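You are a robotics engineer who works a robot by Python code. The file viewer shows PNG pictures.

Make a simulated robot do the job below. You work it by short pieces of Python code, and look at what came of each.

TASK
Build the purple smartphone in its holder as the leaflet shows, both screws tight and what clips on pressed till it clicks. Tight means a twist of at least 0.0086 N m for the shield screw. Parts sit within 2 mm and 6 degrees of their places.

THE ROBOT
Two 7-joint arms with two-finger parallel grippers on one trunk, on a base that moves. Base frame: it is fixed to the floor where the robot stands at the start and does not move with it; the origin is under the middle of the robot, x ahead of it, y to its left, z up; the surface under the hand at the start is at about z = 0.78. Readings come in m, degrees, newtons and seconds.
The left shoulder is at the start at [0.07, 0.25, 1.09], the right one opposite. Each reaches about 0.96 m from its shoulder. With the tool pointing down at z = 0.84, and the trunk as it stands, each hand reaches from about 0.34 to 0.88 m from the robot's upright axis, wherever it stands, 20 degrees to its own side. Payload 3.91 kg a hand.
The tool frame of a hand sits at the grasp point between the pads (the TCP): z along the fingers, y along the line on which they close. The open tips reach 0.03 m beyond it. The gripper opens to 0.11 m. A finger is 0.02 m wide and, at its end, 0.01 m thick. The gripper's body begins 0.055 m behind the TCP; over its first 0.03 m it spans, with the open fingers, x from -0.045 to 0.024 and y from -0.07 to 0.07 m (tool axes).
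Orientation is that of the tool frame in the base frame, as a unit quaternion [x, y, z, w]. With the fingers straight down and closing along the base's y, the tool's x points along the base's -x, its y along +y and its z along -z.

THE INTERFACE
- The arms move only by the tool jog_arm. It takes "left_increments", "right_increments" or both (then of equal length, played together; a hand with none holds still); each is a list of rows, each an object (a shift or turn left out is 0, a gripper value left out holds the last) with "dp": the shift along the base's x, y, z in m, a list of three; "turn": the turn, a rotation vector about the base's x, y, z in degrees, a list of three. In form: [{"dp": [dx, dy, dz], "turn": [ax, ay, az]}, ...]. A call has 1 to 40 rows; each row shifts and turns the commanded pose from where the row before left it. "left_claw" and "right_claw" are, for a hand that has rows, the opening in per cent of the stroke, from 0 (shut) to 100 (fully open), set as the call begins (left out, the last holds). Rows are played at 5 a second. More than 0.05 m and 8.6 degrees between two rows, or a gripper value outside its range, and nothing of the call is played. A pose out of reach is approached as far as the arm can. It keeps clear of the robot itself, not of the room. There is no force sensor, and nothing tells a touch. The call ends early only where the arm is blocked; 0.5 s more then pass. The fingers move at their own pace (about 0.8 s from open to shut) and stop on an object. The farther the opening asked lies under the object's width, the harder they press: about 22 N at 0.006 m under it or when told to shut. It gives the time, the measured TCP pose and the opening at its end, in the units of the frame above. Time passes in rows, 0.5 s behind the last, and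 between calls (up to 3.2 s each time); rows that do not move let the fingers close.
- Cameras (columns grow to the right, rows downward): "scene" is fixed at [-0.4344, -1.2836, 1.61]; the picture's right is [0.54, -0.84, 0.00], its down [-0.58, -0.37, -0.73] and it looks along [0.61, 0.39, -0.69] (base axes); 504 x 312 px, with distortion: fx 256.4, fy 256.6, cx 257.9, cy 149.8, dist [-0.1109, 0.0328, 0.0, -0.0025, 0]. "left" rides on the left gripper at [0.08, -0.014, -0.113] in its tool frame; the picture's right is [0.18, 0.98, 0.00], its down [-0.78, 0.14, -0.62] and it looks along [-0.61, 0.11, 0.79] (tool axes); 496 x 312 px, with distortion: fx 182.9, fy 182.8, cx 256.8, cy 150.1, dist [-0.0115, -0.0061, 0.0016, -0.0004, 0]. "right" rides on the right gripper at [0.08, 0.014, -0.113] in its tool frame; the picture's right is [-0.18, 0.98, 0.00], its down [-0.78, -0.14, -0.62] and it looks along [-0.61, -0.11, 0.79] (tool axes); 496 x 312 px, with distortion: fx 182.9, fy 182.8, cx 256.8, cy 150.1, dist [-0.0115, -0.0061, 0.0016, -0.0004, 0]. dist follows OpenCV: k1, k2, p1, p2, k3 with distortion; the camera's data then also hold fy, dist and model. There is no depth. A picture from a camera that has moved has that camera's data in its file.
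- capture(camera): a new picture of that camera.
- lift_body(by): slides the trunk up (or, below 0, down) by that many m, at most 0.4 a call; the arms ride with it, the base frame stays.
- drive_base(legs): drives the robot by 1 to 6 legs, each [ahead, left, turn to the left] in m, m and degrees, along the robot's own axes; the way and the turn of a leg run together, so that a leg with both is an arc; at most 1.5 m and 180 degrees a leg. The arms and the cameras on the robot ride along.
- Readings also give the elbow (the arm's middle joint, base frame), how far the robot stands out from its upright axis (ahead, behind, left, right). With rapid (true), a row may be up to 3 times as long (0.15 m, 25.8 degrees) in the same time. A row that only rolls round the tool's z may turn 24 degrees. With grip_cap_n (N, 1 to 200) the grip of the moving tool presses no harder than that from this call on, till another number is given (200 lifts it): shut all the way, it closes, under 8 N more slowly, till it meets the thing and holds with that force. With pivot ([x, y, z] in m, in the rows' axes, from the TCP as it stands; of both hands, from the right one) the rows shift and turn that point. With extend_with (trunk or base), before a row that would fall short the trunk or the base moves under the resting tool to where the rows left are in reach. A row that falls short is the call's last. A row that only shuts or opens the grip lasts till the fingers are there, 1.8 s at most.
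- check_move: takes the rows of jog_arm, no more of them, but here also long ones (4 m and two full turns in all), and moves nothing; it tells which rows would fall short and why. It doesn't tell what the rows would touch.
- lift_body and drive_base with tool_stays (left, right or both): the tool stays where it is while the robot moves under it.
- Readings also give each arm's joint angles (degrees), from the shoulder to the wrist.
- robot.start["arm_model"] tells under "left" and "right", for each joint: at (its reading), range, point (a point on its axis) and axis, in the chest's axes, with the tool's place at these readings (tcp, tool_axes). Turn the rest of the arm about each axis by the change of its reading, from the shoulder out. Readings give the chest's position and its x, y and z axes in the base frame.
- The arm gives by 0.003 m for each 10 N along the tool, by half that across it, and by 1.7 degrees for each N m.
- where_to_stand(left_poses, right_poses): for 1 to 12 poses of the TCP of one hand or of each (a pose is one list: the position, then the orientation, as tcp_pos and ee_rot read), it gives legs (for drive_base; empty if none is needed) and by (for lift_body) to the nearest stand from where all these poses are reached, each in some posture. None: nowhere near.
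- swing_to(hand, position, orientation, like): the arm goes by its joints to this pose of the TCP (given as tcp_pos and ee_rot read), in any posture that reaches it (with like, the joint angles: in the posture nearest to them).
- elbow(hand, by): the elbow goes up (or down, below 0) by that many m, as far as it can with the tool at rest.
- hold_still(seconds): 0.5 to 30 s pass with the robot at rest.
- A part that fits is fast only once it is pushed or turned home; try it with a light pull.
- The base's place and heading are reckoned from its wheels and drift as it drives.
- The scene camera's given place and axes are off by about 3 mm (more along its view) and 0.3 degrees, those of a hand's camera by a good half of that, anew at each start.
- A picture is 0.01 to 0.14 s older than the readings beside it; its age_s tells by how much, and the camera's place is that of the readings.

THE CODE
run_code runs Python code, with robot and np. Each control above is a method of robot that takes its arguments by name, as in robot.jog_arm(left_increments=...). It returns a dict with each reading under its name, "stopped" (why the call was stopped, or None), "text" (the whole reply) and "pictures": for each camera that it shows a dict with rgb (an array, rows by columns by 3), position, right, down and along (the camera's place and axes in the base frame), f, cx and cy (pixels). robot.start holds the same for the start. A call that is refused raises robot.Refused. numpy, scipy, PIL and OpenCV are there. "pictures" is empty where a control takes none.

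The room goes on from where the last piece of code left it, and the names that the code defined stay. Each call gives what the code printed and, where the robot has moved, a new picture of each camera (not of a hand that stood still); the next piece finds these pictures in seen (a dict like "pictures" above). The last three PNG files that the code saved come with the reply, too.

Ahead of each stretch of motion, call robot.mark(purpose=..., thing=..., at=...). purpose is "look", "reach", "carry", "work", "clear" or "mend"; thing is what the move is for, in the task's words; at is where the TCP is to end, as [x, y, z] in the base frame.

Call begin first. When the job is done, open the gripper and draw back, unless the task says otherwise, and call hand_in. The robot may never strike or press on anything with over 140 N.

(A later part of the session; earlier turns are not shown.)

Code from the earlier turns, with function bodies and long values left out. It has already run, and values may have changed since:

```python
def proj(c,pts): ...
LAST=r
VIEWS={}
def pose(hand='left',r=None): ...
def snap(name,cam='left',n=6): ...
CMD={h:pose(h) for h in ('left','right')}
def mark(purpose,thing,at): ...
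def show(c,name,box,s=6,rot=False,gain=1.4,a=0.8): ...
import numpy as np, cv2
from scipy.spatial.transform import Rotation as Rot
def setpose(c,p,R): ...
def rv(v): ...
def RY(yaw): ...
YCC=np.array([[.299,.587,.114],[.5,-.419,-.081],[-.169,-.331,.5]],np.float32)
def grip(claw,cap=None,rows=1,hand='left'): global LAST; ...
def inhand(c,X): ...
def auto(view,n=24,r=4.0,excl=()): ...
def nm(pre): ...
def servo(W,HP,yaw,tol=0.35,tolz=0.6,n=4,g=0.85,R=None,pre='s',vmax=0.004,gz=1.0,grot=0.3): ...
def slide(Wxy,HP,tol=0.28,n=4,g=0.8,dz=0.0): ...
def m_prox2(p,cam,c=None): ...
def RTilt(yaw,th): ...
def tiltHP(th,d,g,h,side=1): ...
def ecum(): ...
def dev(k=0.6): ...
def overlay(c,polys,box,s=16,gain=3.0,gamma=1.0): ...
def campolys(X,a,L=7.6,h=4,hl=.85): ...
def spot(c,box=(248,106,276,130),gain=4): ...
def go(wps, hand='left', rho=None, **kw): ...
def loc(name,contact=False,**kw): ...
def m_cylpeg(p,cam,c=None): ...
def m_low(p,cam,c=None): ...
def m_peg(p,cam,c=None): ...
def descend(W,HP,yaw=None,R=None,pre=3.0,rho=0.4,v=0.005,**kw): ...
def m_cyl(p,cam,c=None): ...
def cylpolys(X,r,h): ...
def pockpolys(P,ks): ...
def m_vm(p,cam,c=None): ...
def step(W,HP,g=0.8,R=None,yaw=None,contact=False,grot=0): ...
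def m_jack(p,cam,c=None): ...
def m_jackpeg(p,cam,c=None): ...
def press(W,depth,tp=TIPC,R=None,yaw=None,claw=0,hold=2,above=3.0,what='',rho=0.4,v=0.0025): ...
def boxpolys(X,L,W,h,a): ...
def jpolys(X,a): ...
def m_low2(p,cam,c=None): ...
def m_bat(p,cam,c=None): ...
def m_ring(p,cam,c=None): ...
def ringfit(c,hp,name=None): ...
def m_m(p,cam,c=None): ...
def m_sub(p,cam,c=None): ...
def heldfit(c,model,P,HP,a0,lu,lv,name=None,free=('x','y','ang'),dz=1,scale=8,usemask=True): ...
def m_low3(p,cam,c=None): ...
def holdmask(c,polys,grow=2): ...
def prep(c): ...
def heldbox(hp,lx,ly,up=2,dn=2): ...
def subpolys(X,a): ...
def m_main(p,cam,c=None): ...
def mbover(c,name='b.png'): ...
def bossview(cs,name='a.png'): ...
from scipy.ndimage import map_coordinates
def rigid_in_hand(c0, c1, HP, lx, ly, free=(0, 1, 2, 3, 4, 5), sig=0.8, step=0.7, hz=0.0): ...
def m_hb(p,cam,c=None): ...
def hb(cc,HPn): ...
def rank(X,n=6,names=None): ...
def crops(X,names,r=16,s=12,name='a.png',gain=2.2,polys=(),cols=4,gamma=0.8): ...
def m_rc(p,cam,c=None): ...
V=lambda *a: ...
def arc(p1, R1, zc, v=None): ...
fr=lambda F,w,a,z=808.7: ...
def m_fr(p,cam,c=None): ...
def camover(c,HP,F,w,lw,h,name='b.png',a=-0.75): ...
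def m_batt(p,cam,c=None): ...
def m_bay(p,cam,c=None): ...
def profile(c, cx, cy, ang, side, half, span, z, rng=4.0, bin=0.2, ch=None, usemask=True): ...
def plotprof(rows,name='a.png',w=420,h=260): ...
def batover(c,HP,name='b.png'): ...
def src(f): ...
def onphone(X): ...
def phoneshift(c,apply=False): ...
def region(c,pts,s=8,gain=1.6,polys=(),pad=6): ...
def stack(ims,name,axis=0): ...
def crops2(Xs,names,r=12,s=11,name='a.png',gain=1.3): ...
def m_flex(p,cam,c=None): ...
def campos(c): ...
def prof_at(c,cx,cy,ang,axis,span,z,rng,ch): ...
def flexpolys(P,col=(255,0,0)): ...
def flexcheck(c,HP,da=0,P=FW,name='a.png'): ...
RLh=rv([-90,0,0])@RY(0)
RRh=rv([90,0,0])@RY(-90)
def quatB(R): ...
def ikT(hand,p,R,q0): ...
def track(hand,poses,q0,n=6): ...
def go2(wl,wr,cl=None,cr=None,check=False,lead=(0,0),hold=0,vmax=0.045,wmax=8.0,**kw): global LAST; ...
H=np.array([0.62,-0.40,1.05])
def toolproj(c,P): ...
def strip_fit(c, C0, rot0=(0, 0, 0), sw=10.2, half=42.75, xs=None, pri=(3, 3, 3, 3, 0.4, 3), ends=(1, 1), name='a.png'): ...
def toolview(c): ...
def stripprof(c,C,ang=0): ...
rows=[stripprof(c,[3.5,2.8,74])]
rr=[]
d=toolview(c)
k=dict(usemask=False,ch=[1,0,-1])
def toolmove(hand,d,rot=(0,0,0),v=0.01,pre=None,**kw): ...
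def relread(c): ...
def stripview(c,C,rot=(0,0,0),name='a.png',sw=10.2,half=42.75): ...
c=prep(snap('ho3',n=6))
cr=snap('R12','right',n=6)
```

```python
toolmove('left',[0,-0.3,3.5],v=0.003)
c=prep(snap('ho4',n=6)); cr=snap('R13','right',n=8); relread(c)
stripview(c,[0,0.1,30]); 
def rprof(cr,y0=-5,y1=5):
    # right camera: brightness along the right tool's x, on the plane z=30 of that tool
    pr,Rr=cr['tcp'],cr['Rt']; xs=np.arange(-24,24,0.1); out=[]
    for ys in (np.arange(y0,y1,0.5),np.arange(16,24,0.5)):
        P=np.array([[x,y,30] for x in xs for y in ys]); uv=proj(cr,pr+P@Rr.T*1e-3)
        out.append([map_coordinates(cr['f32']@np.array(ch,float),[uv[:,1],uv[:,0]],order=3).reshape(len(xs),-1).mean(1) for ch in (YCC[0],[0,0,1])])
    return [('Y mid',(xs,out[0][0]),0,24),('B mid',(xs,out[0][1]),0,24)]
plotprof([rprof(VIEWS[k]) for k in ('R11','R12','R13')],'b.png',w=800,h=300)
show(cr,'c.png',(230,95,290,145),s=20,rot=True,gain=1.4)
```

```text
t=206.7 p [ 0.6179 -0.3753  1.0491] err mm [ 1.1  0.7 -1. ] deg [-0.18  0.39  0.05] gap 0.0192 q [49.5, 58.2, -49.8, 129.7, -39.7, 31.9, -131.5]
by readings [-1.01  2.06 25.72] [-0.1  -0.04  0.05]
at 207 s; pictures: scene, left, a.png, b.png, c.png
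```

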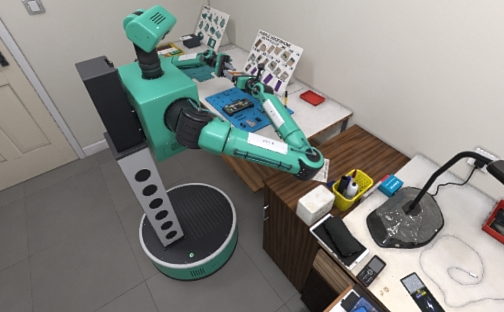

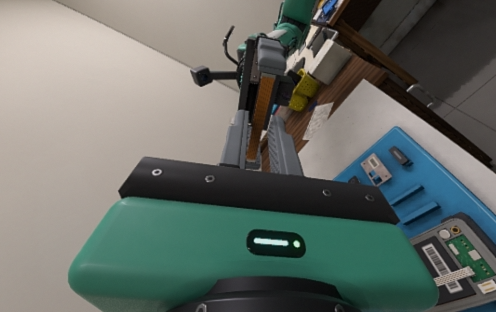

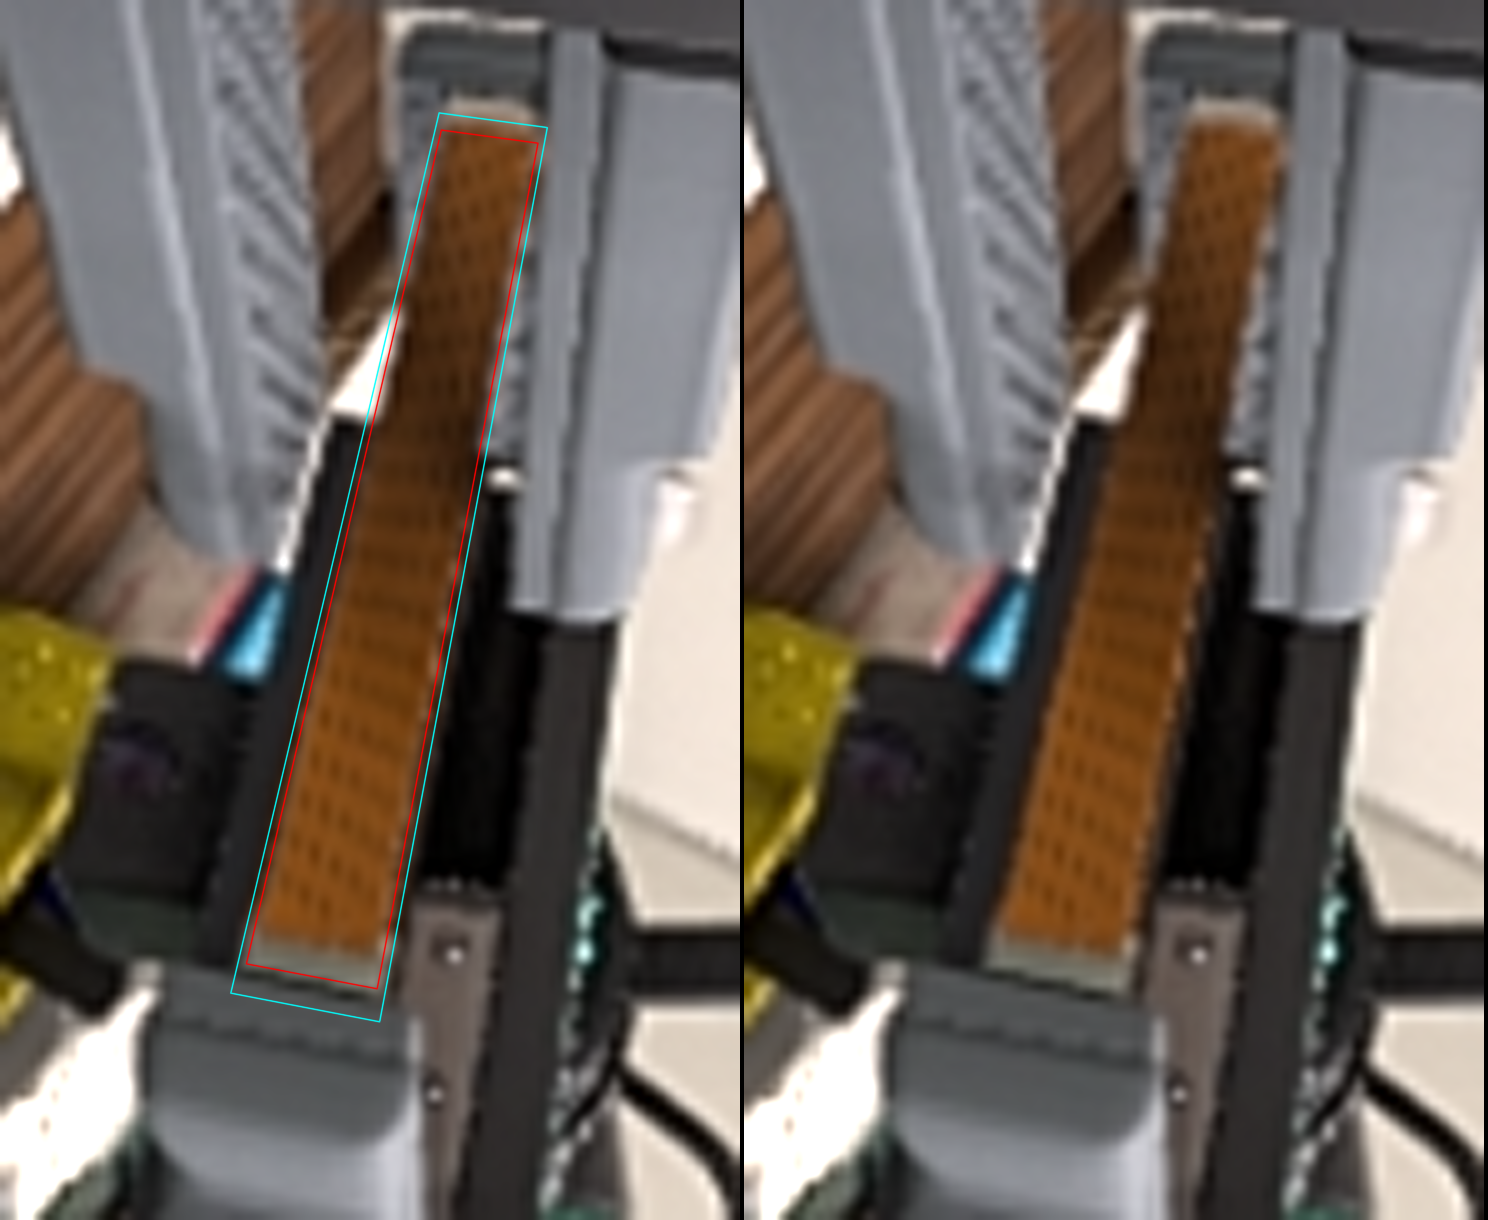

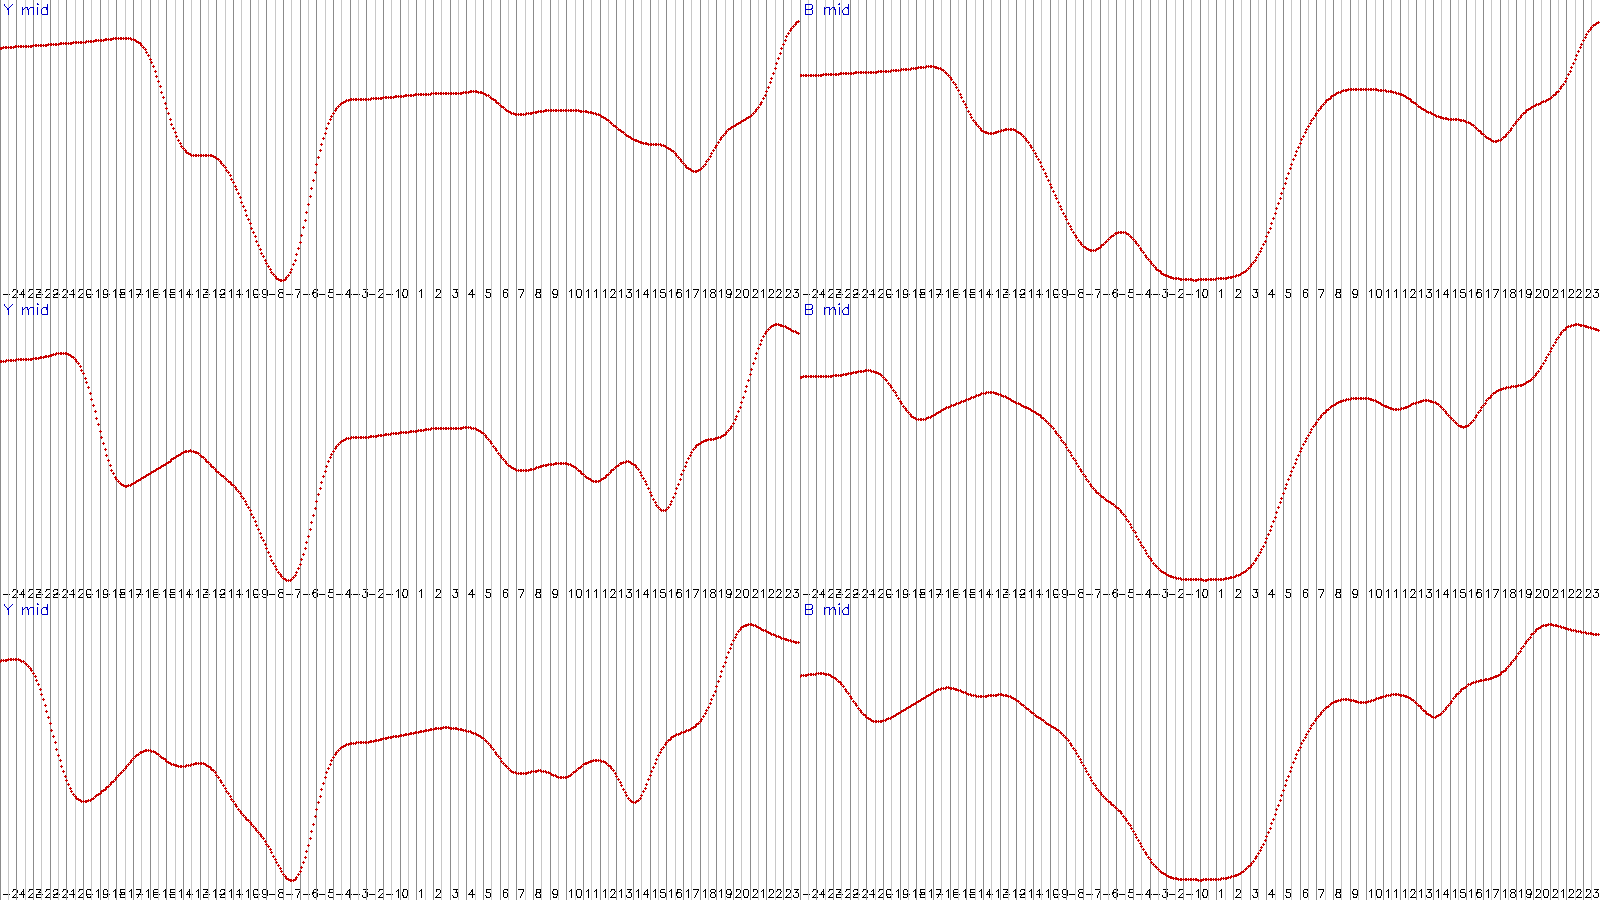

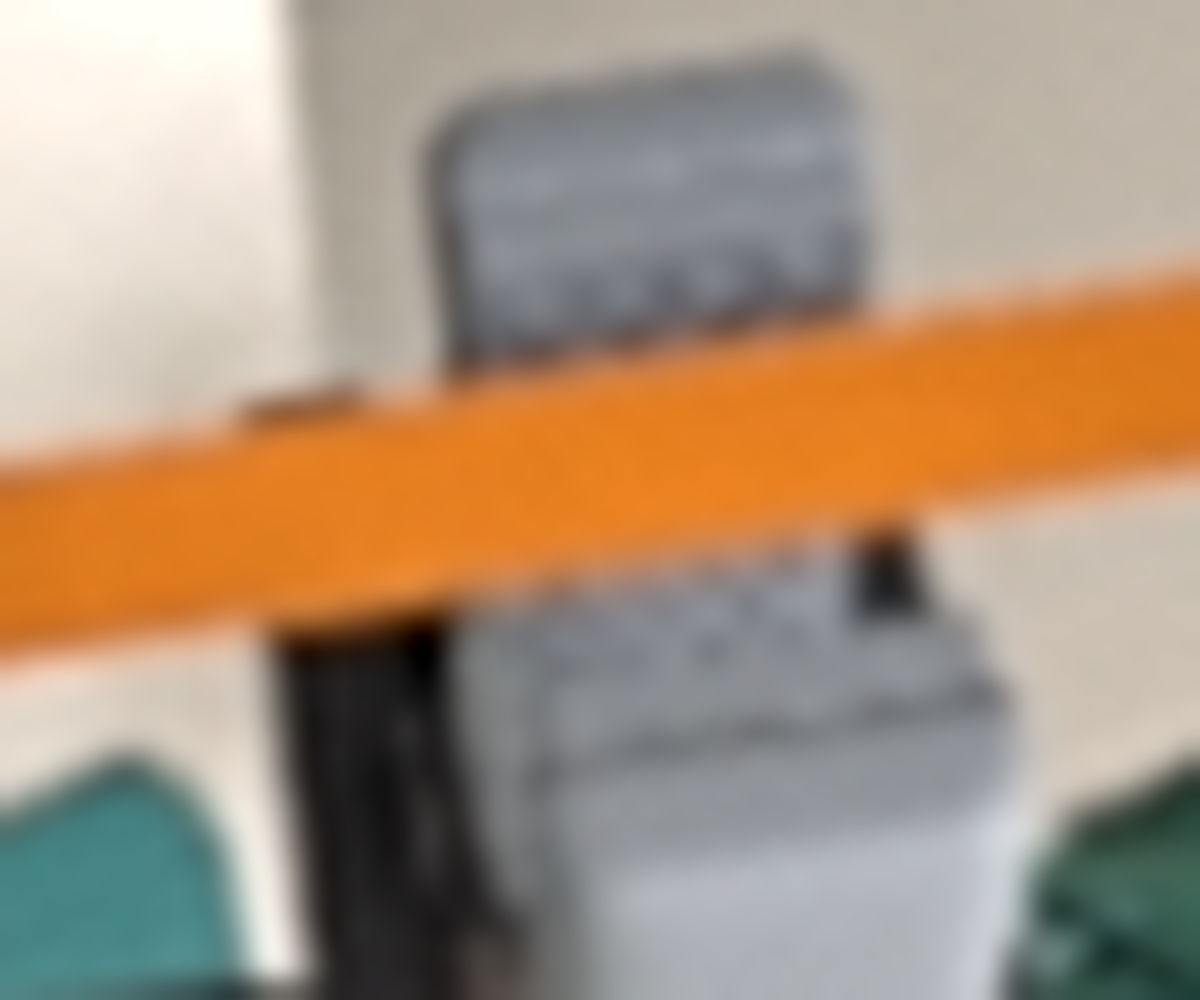

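```python
toolmove('left',[-0.5,-0.7,1.3],v=0.003)
c0=prep(snap('ho5',n=6)); cr0=snap('R14','right',n=6); relread(c0)
grip(0,cap=5)
c=prep(snap('ho6',n=6)); cr=snap('R15','right',n=8); relread(c)
stripview(c,[0,0.1,29.5]); plotprof([stripprof(c0,[0,0.1,29.5]),stripprof(c,[0,0.1,29.5])],'b.png')
stack([overlay(k,[],(235,100,285,140),s=16,gain=1.4) for k in (cr0,cr)],'c.png',axis=1)
```

```text
t=207.2 p [ 0.6178 -0.3769  1.0504] err mm [ 0.2  0.4 -0.3] deg [-0.13  0.57  0.03] gap 0.0192 q [49.8, 57.9, -50.0, 129.7, -40.0, 31.7, -131.2]
by readings [-0.68  2.67 24.47] [-0.09 -0.15  0.05]
t=208.4 gap 0.0094 None
by readings [-0.33  2.76 24.49] [ 0.11 -0.1   0.08]
at 208 s; pictures: scene, left, a.png, b.png, c.png
```

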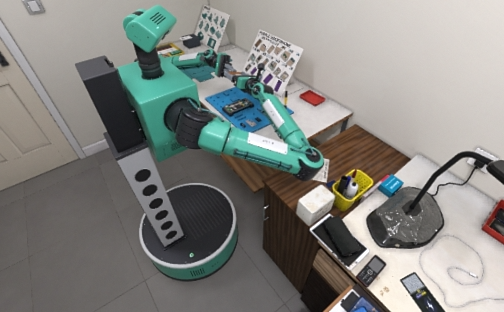

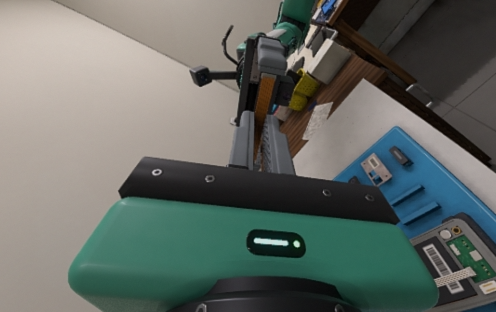

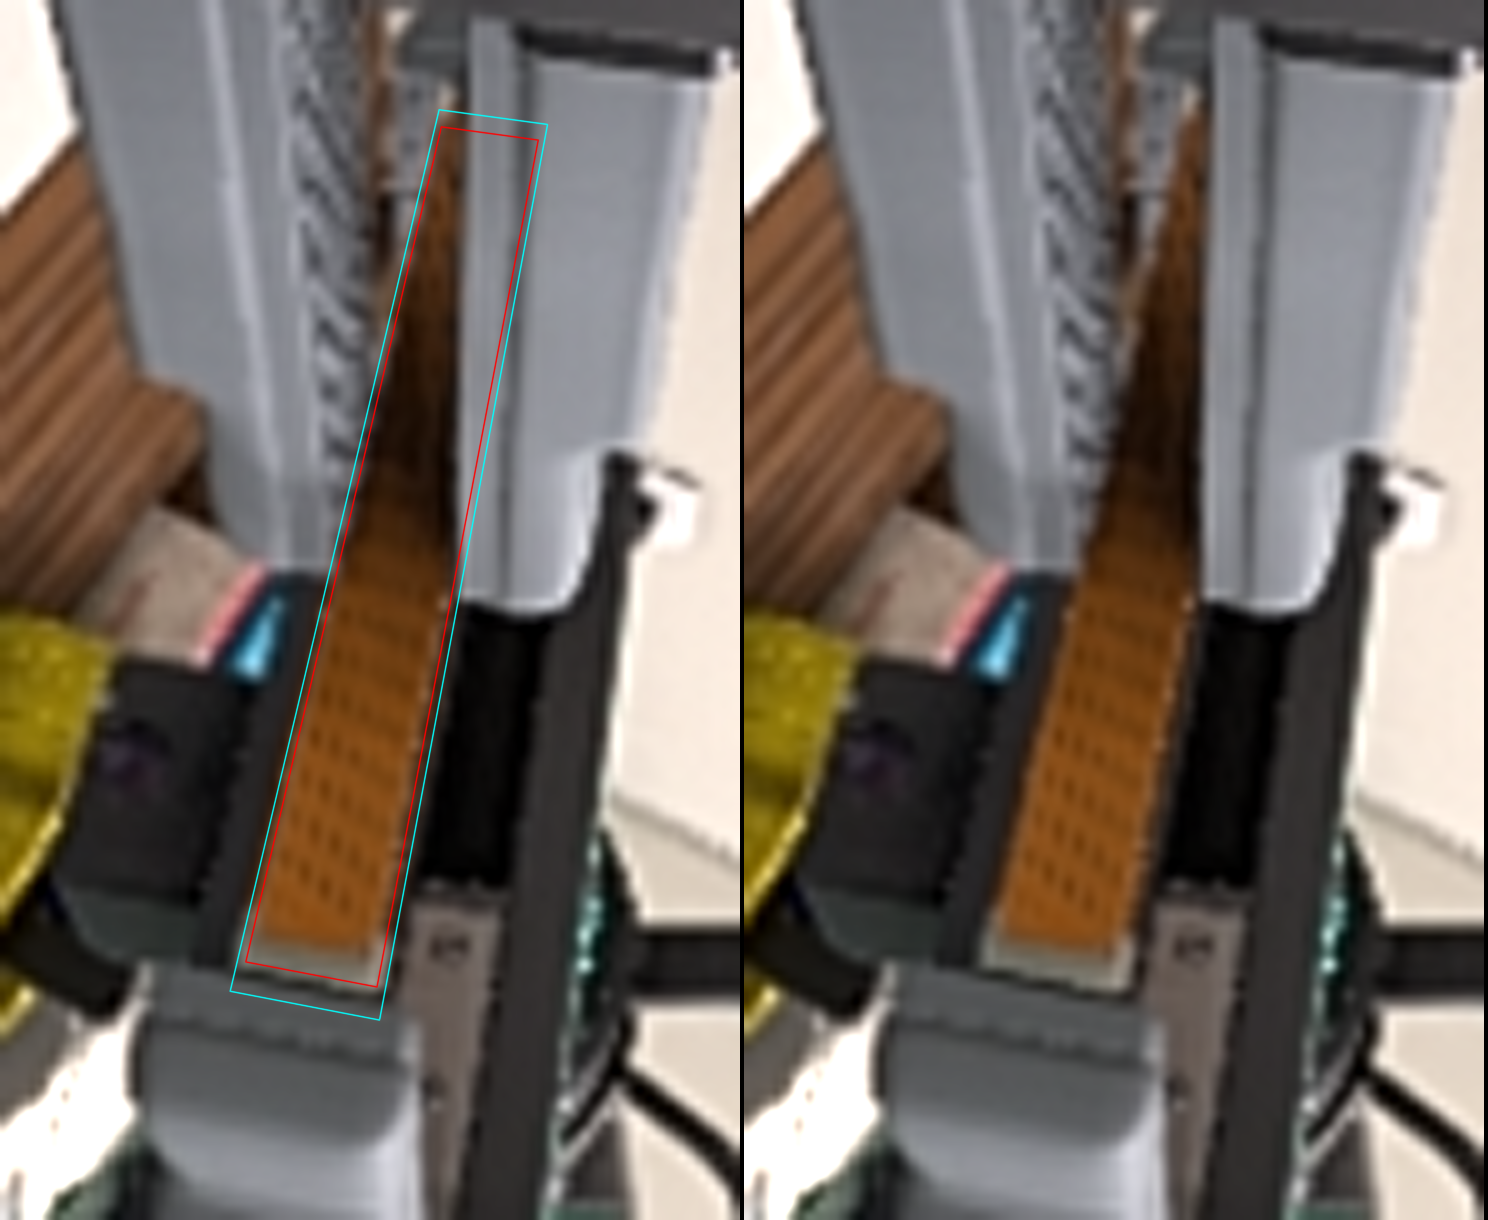

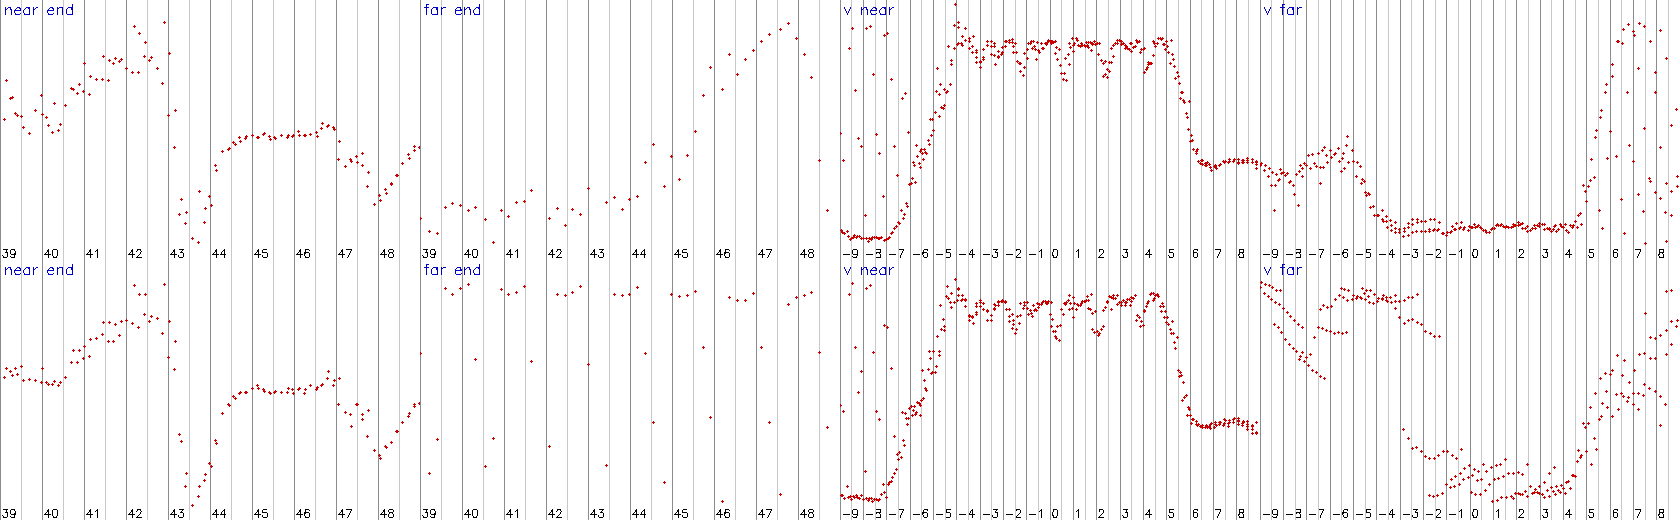

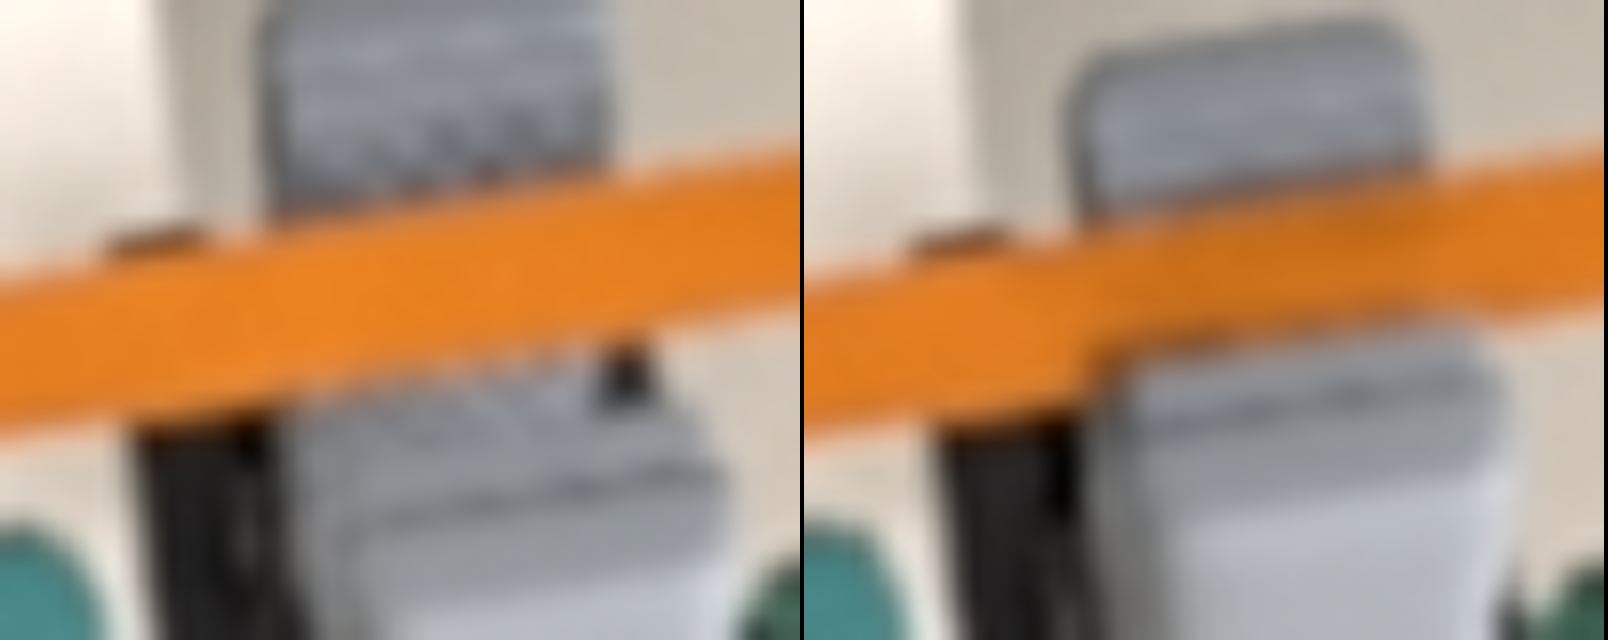

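```python
p0,R0=CMD['left']
go([(p0,None),(p0+R0@np.array([0,0,-1.7])*1e-3,None,0.003)],claw=12,grip_cap_n=200)
c0=prep(snap('ho7',n=8)); cr0=snap('R16','right',n=8); relread(c0)
def endprof(c,z):
    d=toolview(c); k=dict(usemask=False)
    return [('near end',profile(d,0,0.1,0,'-u',45,(-3.5,3.5),1000-z,rng=5,**k),45,5),('far end',profile(d,0,0.1,0,'+u',45,(0,4),1000-z,rng=5,**k),45,5),('v near',profile(d,0,0.1,0,'+v',0,(-38,-25),1000-z,rng=9,**k),0,9)]
plotprof([endprof(VIEWS[k],29.5) for k in ('ho3','ho4','ho5','ho7')],'b.png',w=520)
plotprof([rprof(VIEWS[k]) for k in ('R14','R15','R16')],'c.png',w=800,h=300)
```

```text
t=209.1 p [ 0.6181 -0.3758  1.0506] err mm [ 0.5 -0.2 -0.1] deg [0.13 0.52 0.09] gap 0.0133 q [50.1, 58.2, -50.1, 129.7, -40.1, 32.0, -130.7]
by readings [ 0.12  3.38 25.64] [0.16 0.04 0.13]
at 209 s; pictures: scene, left, b.png, c.png
```

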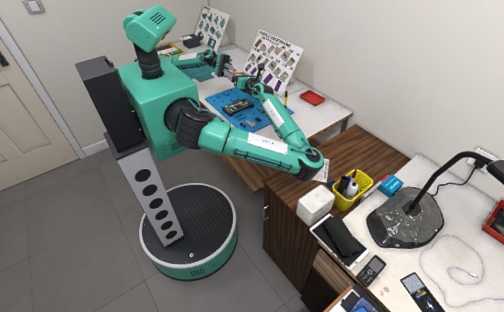

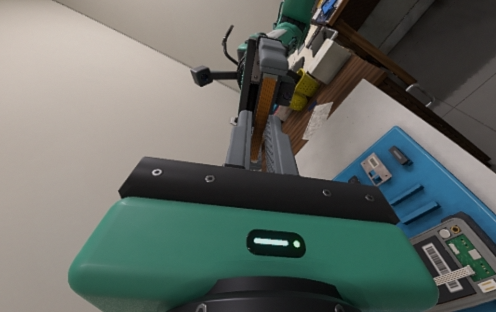

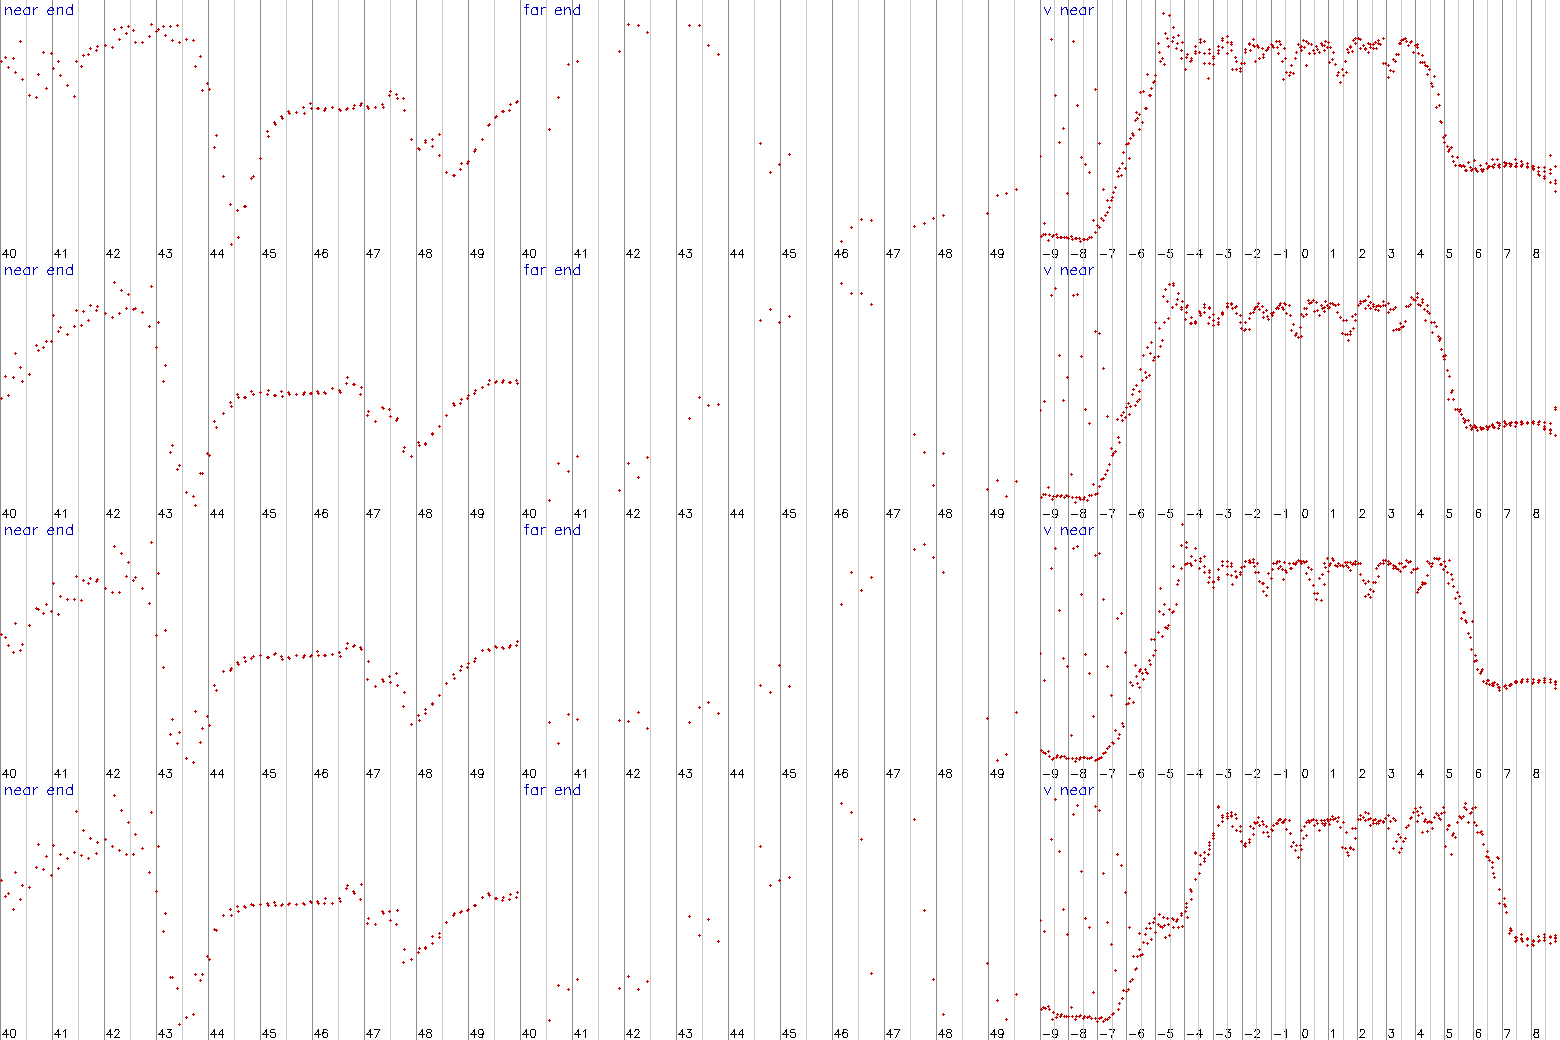

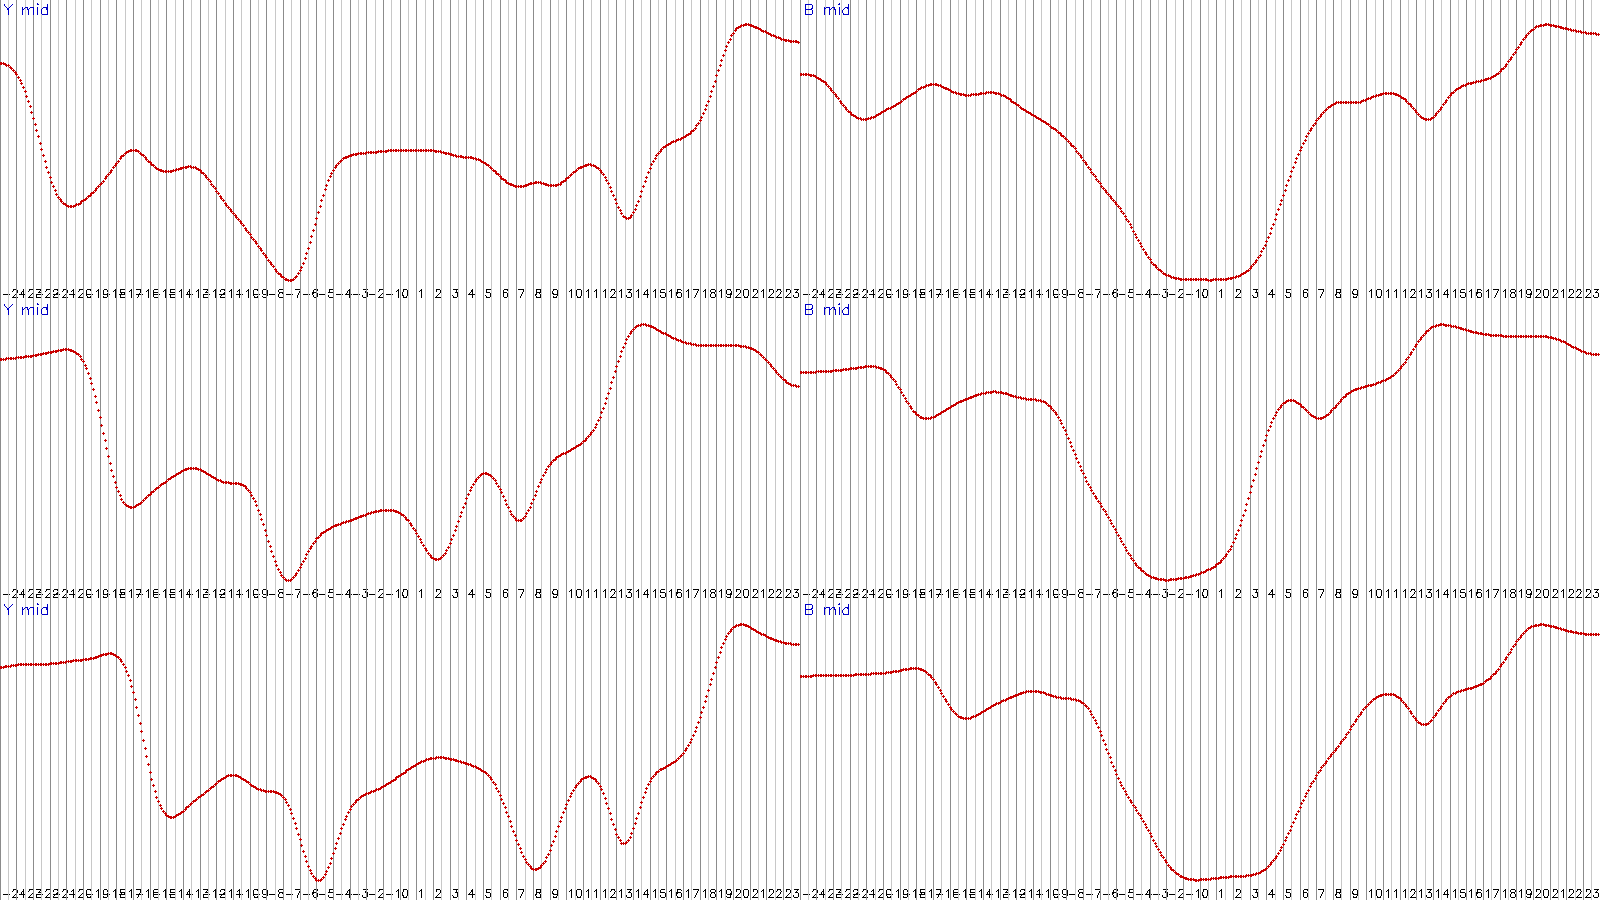

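```python
p0,R0=CMD['left']
go([(p0+R0@np.array([0,1.1,0])*1e-3,None,0.003)],claw=0,grip_cap_n=6,hold=3)
c=prep(snap('ho8',n=8)); cr=snap('R17','right',n=8); relread(c)
plotprof([endprof(VIEWS[k],29.5) for k in ('ho6','ho8')],'b.png',w=520)
stack([overlay(VIEWS[k],[],(235,100,285,140),s=16,gain=1.4) for k in ('R15','R17')],'c.png',axis=1)
plotprof([rprof(VIEWS[k]) for k in ('R15','R17')],'a.png',w=800,h=300)
```

```text
t=210.0 p [ 0.6167 -0.3757  1.0495] err mm [-0.5 -0.1 -0.1] deg [-0.18  0.31 -0.03] gap 0.0097 q [49.6, 58.1, -49.8, 129.6, -40.0, 32.0, -131.4]
by readings [-0.21  0.84 25.5 ] [-0.08 -0.04 -0.04]
at 210 s; pictures: scene, left, b.png, c.png, a.png
```

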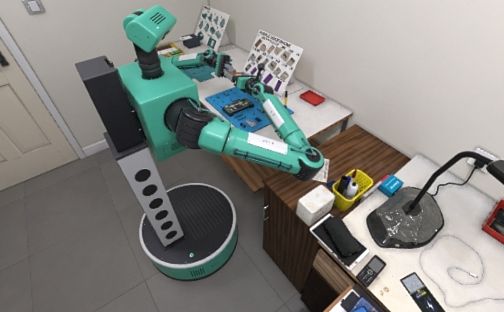

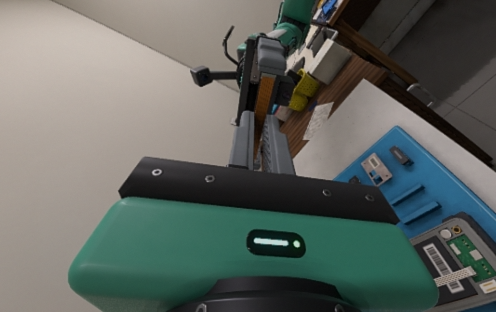

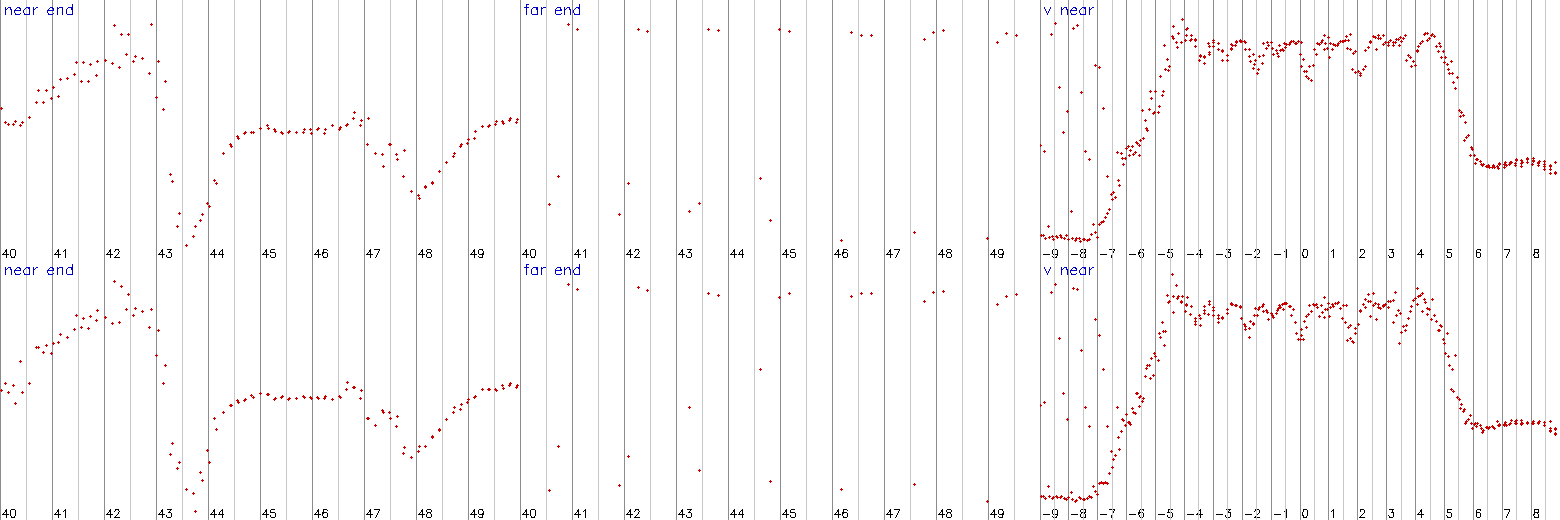

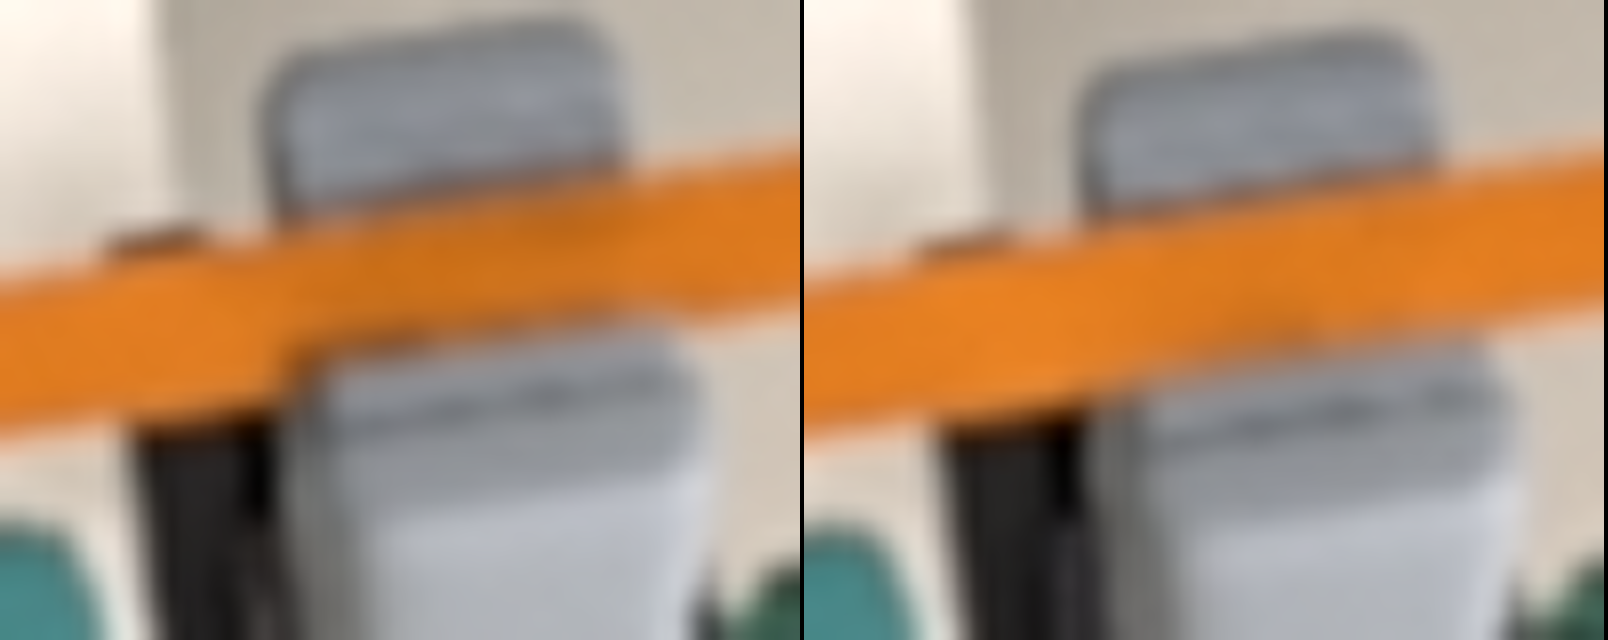

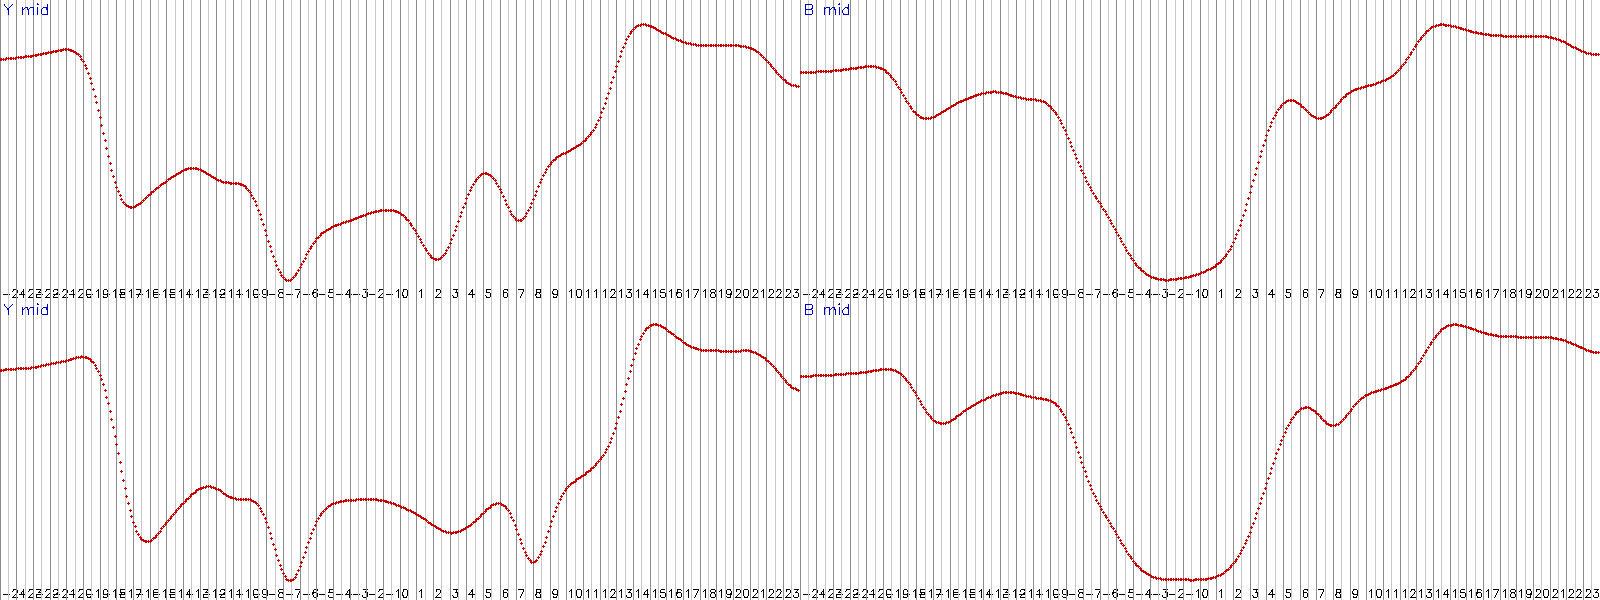

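```python
mark('clear','orange flex cable (right hand lets go)',H-[0,0.10,0])
p0,R0=CMD['right']
go([(p0,None),(p0,None),(p0+[0,-0.012,0],None,0.008),(p0+[0,-0.07,0],None,0.03)],hand='right',claw=90,grip_cap_n=200)
c=prep(snap('ho9',n=8)); cr=snap('R18','right',n=6)
stripview(c,[-1.5,0.1,29.8]); plotprof([endprof(VIEWS[k],29.8) for k in ('ho8','ho9')],'b.png',w=520)
track('right',[CMD['right'],(np.array([0.60,-0.72,1.05]),CMD['right'][1])],LAST['right_joint angles'])
```

```text
t=211.9 p [ 0.6145 -0.5027  1.0475] err mm [-5.5 -1.7 -2.5] deg [-0.08 -0.01 -0.4 ] gap 0.0987 q [51.6, 52.0, -52.9, 130.7, -54.2, 27.2, -29.1]
right [ 0.6  -0.72  1.05] q [ 10.  81. -12. 123. -10.  55. -68.] err 0.0 0.0 elbow [ 0.29 -1.11  1.03] wrist [ 0.6  -0.91  1.05]
at 212 s; pictures: scene, right, a.png, b.png
```

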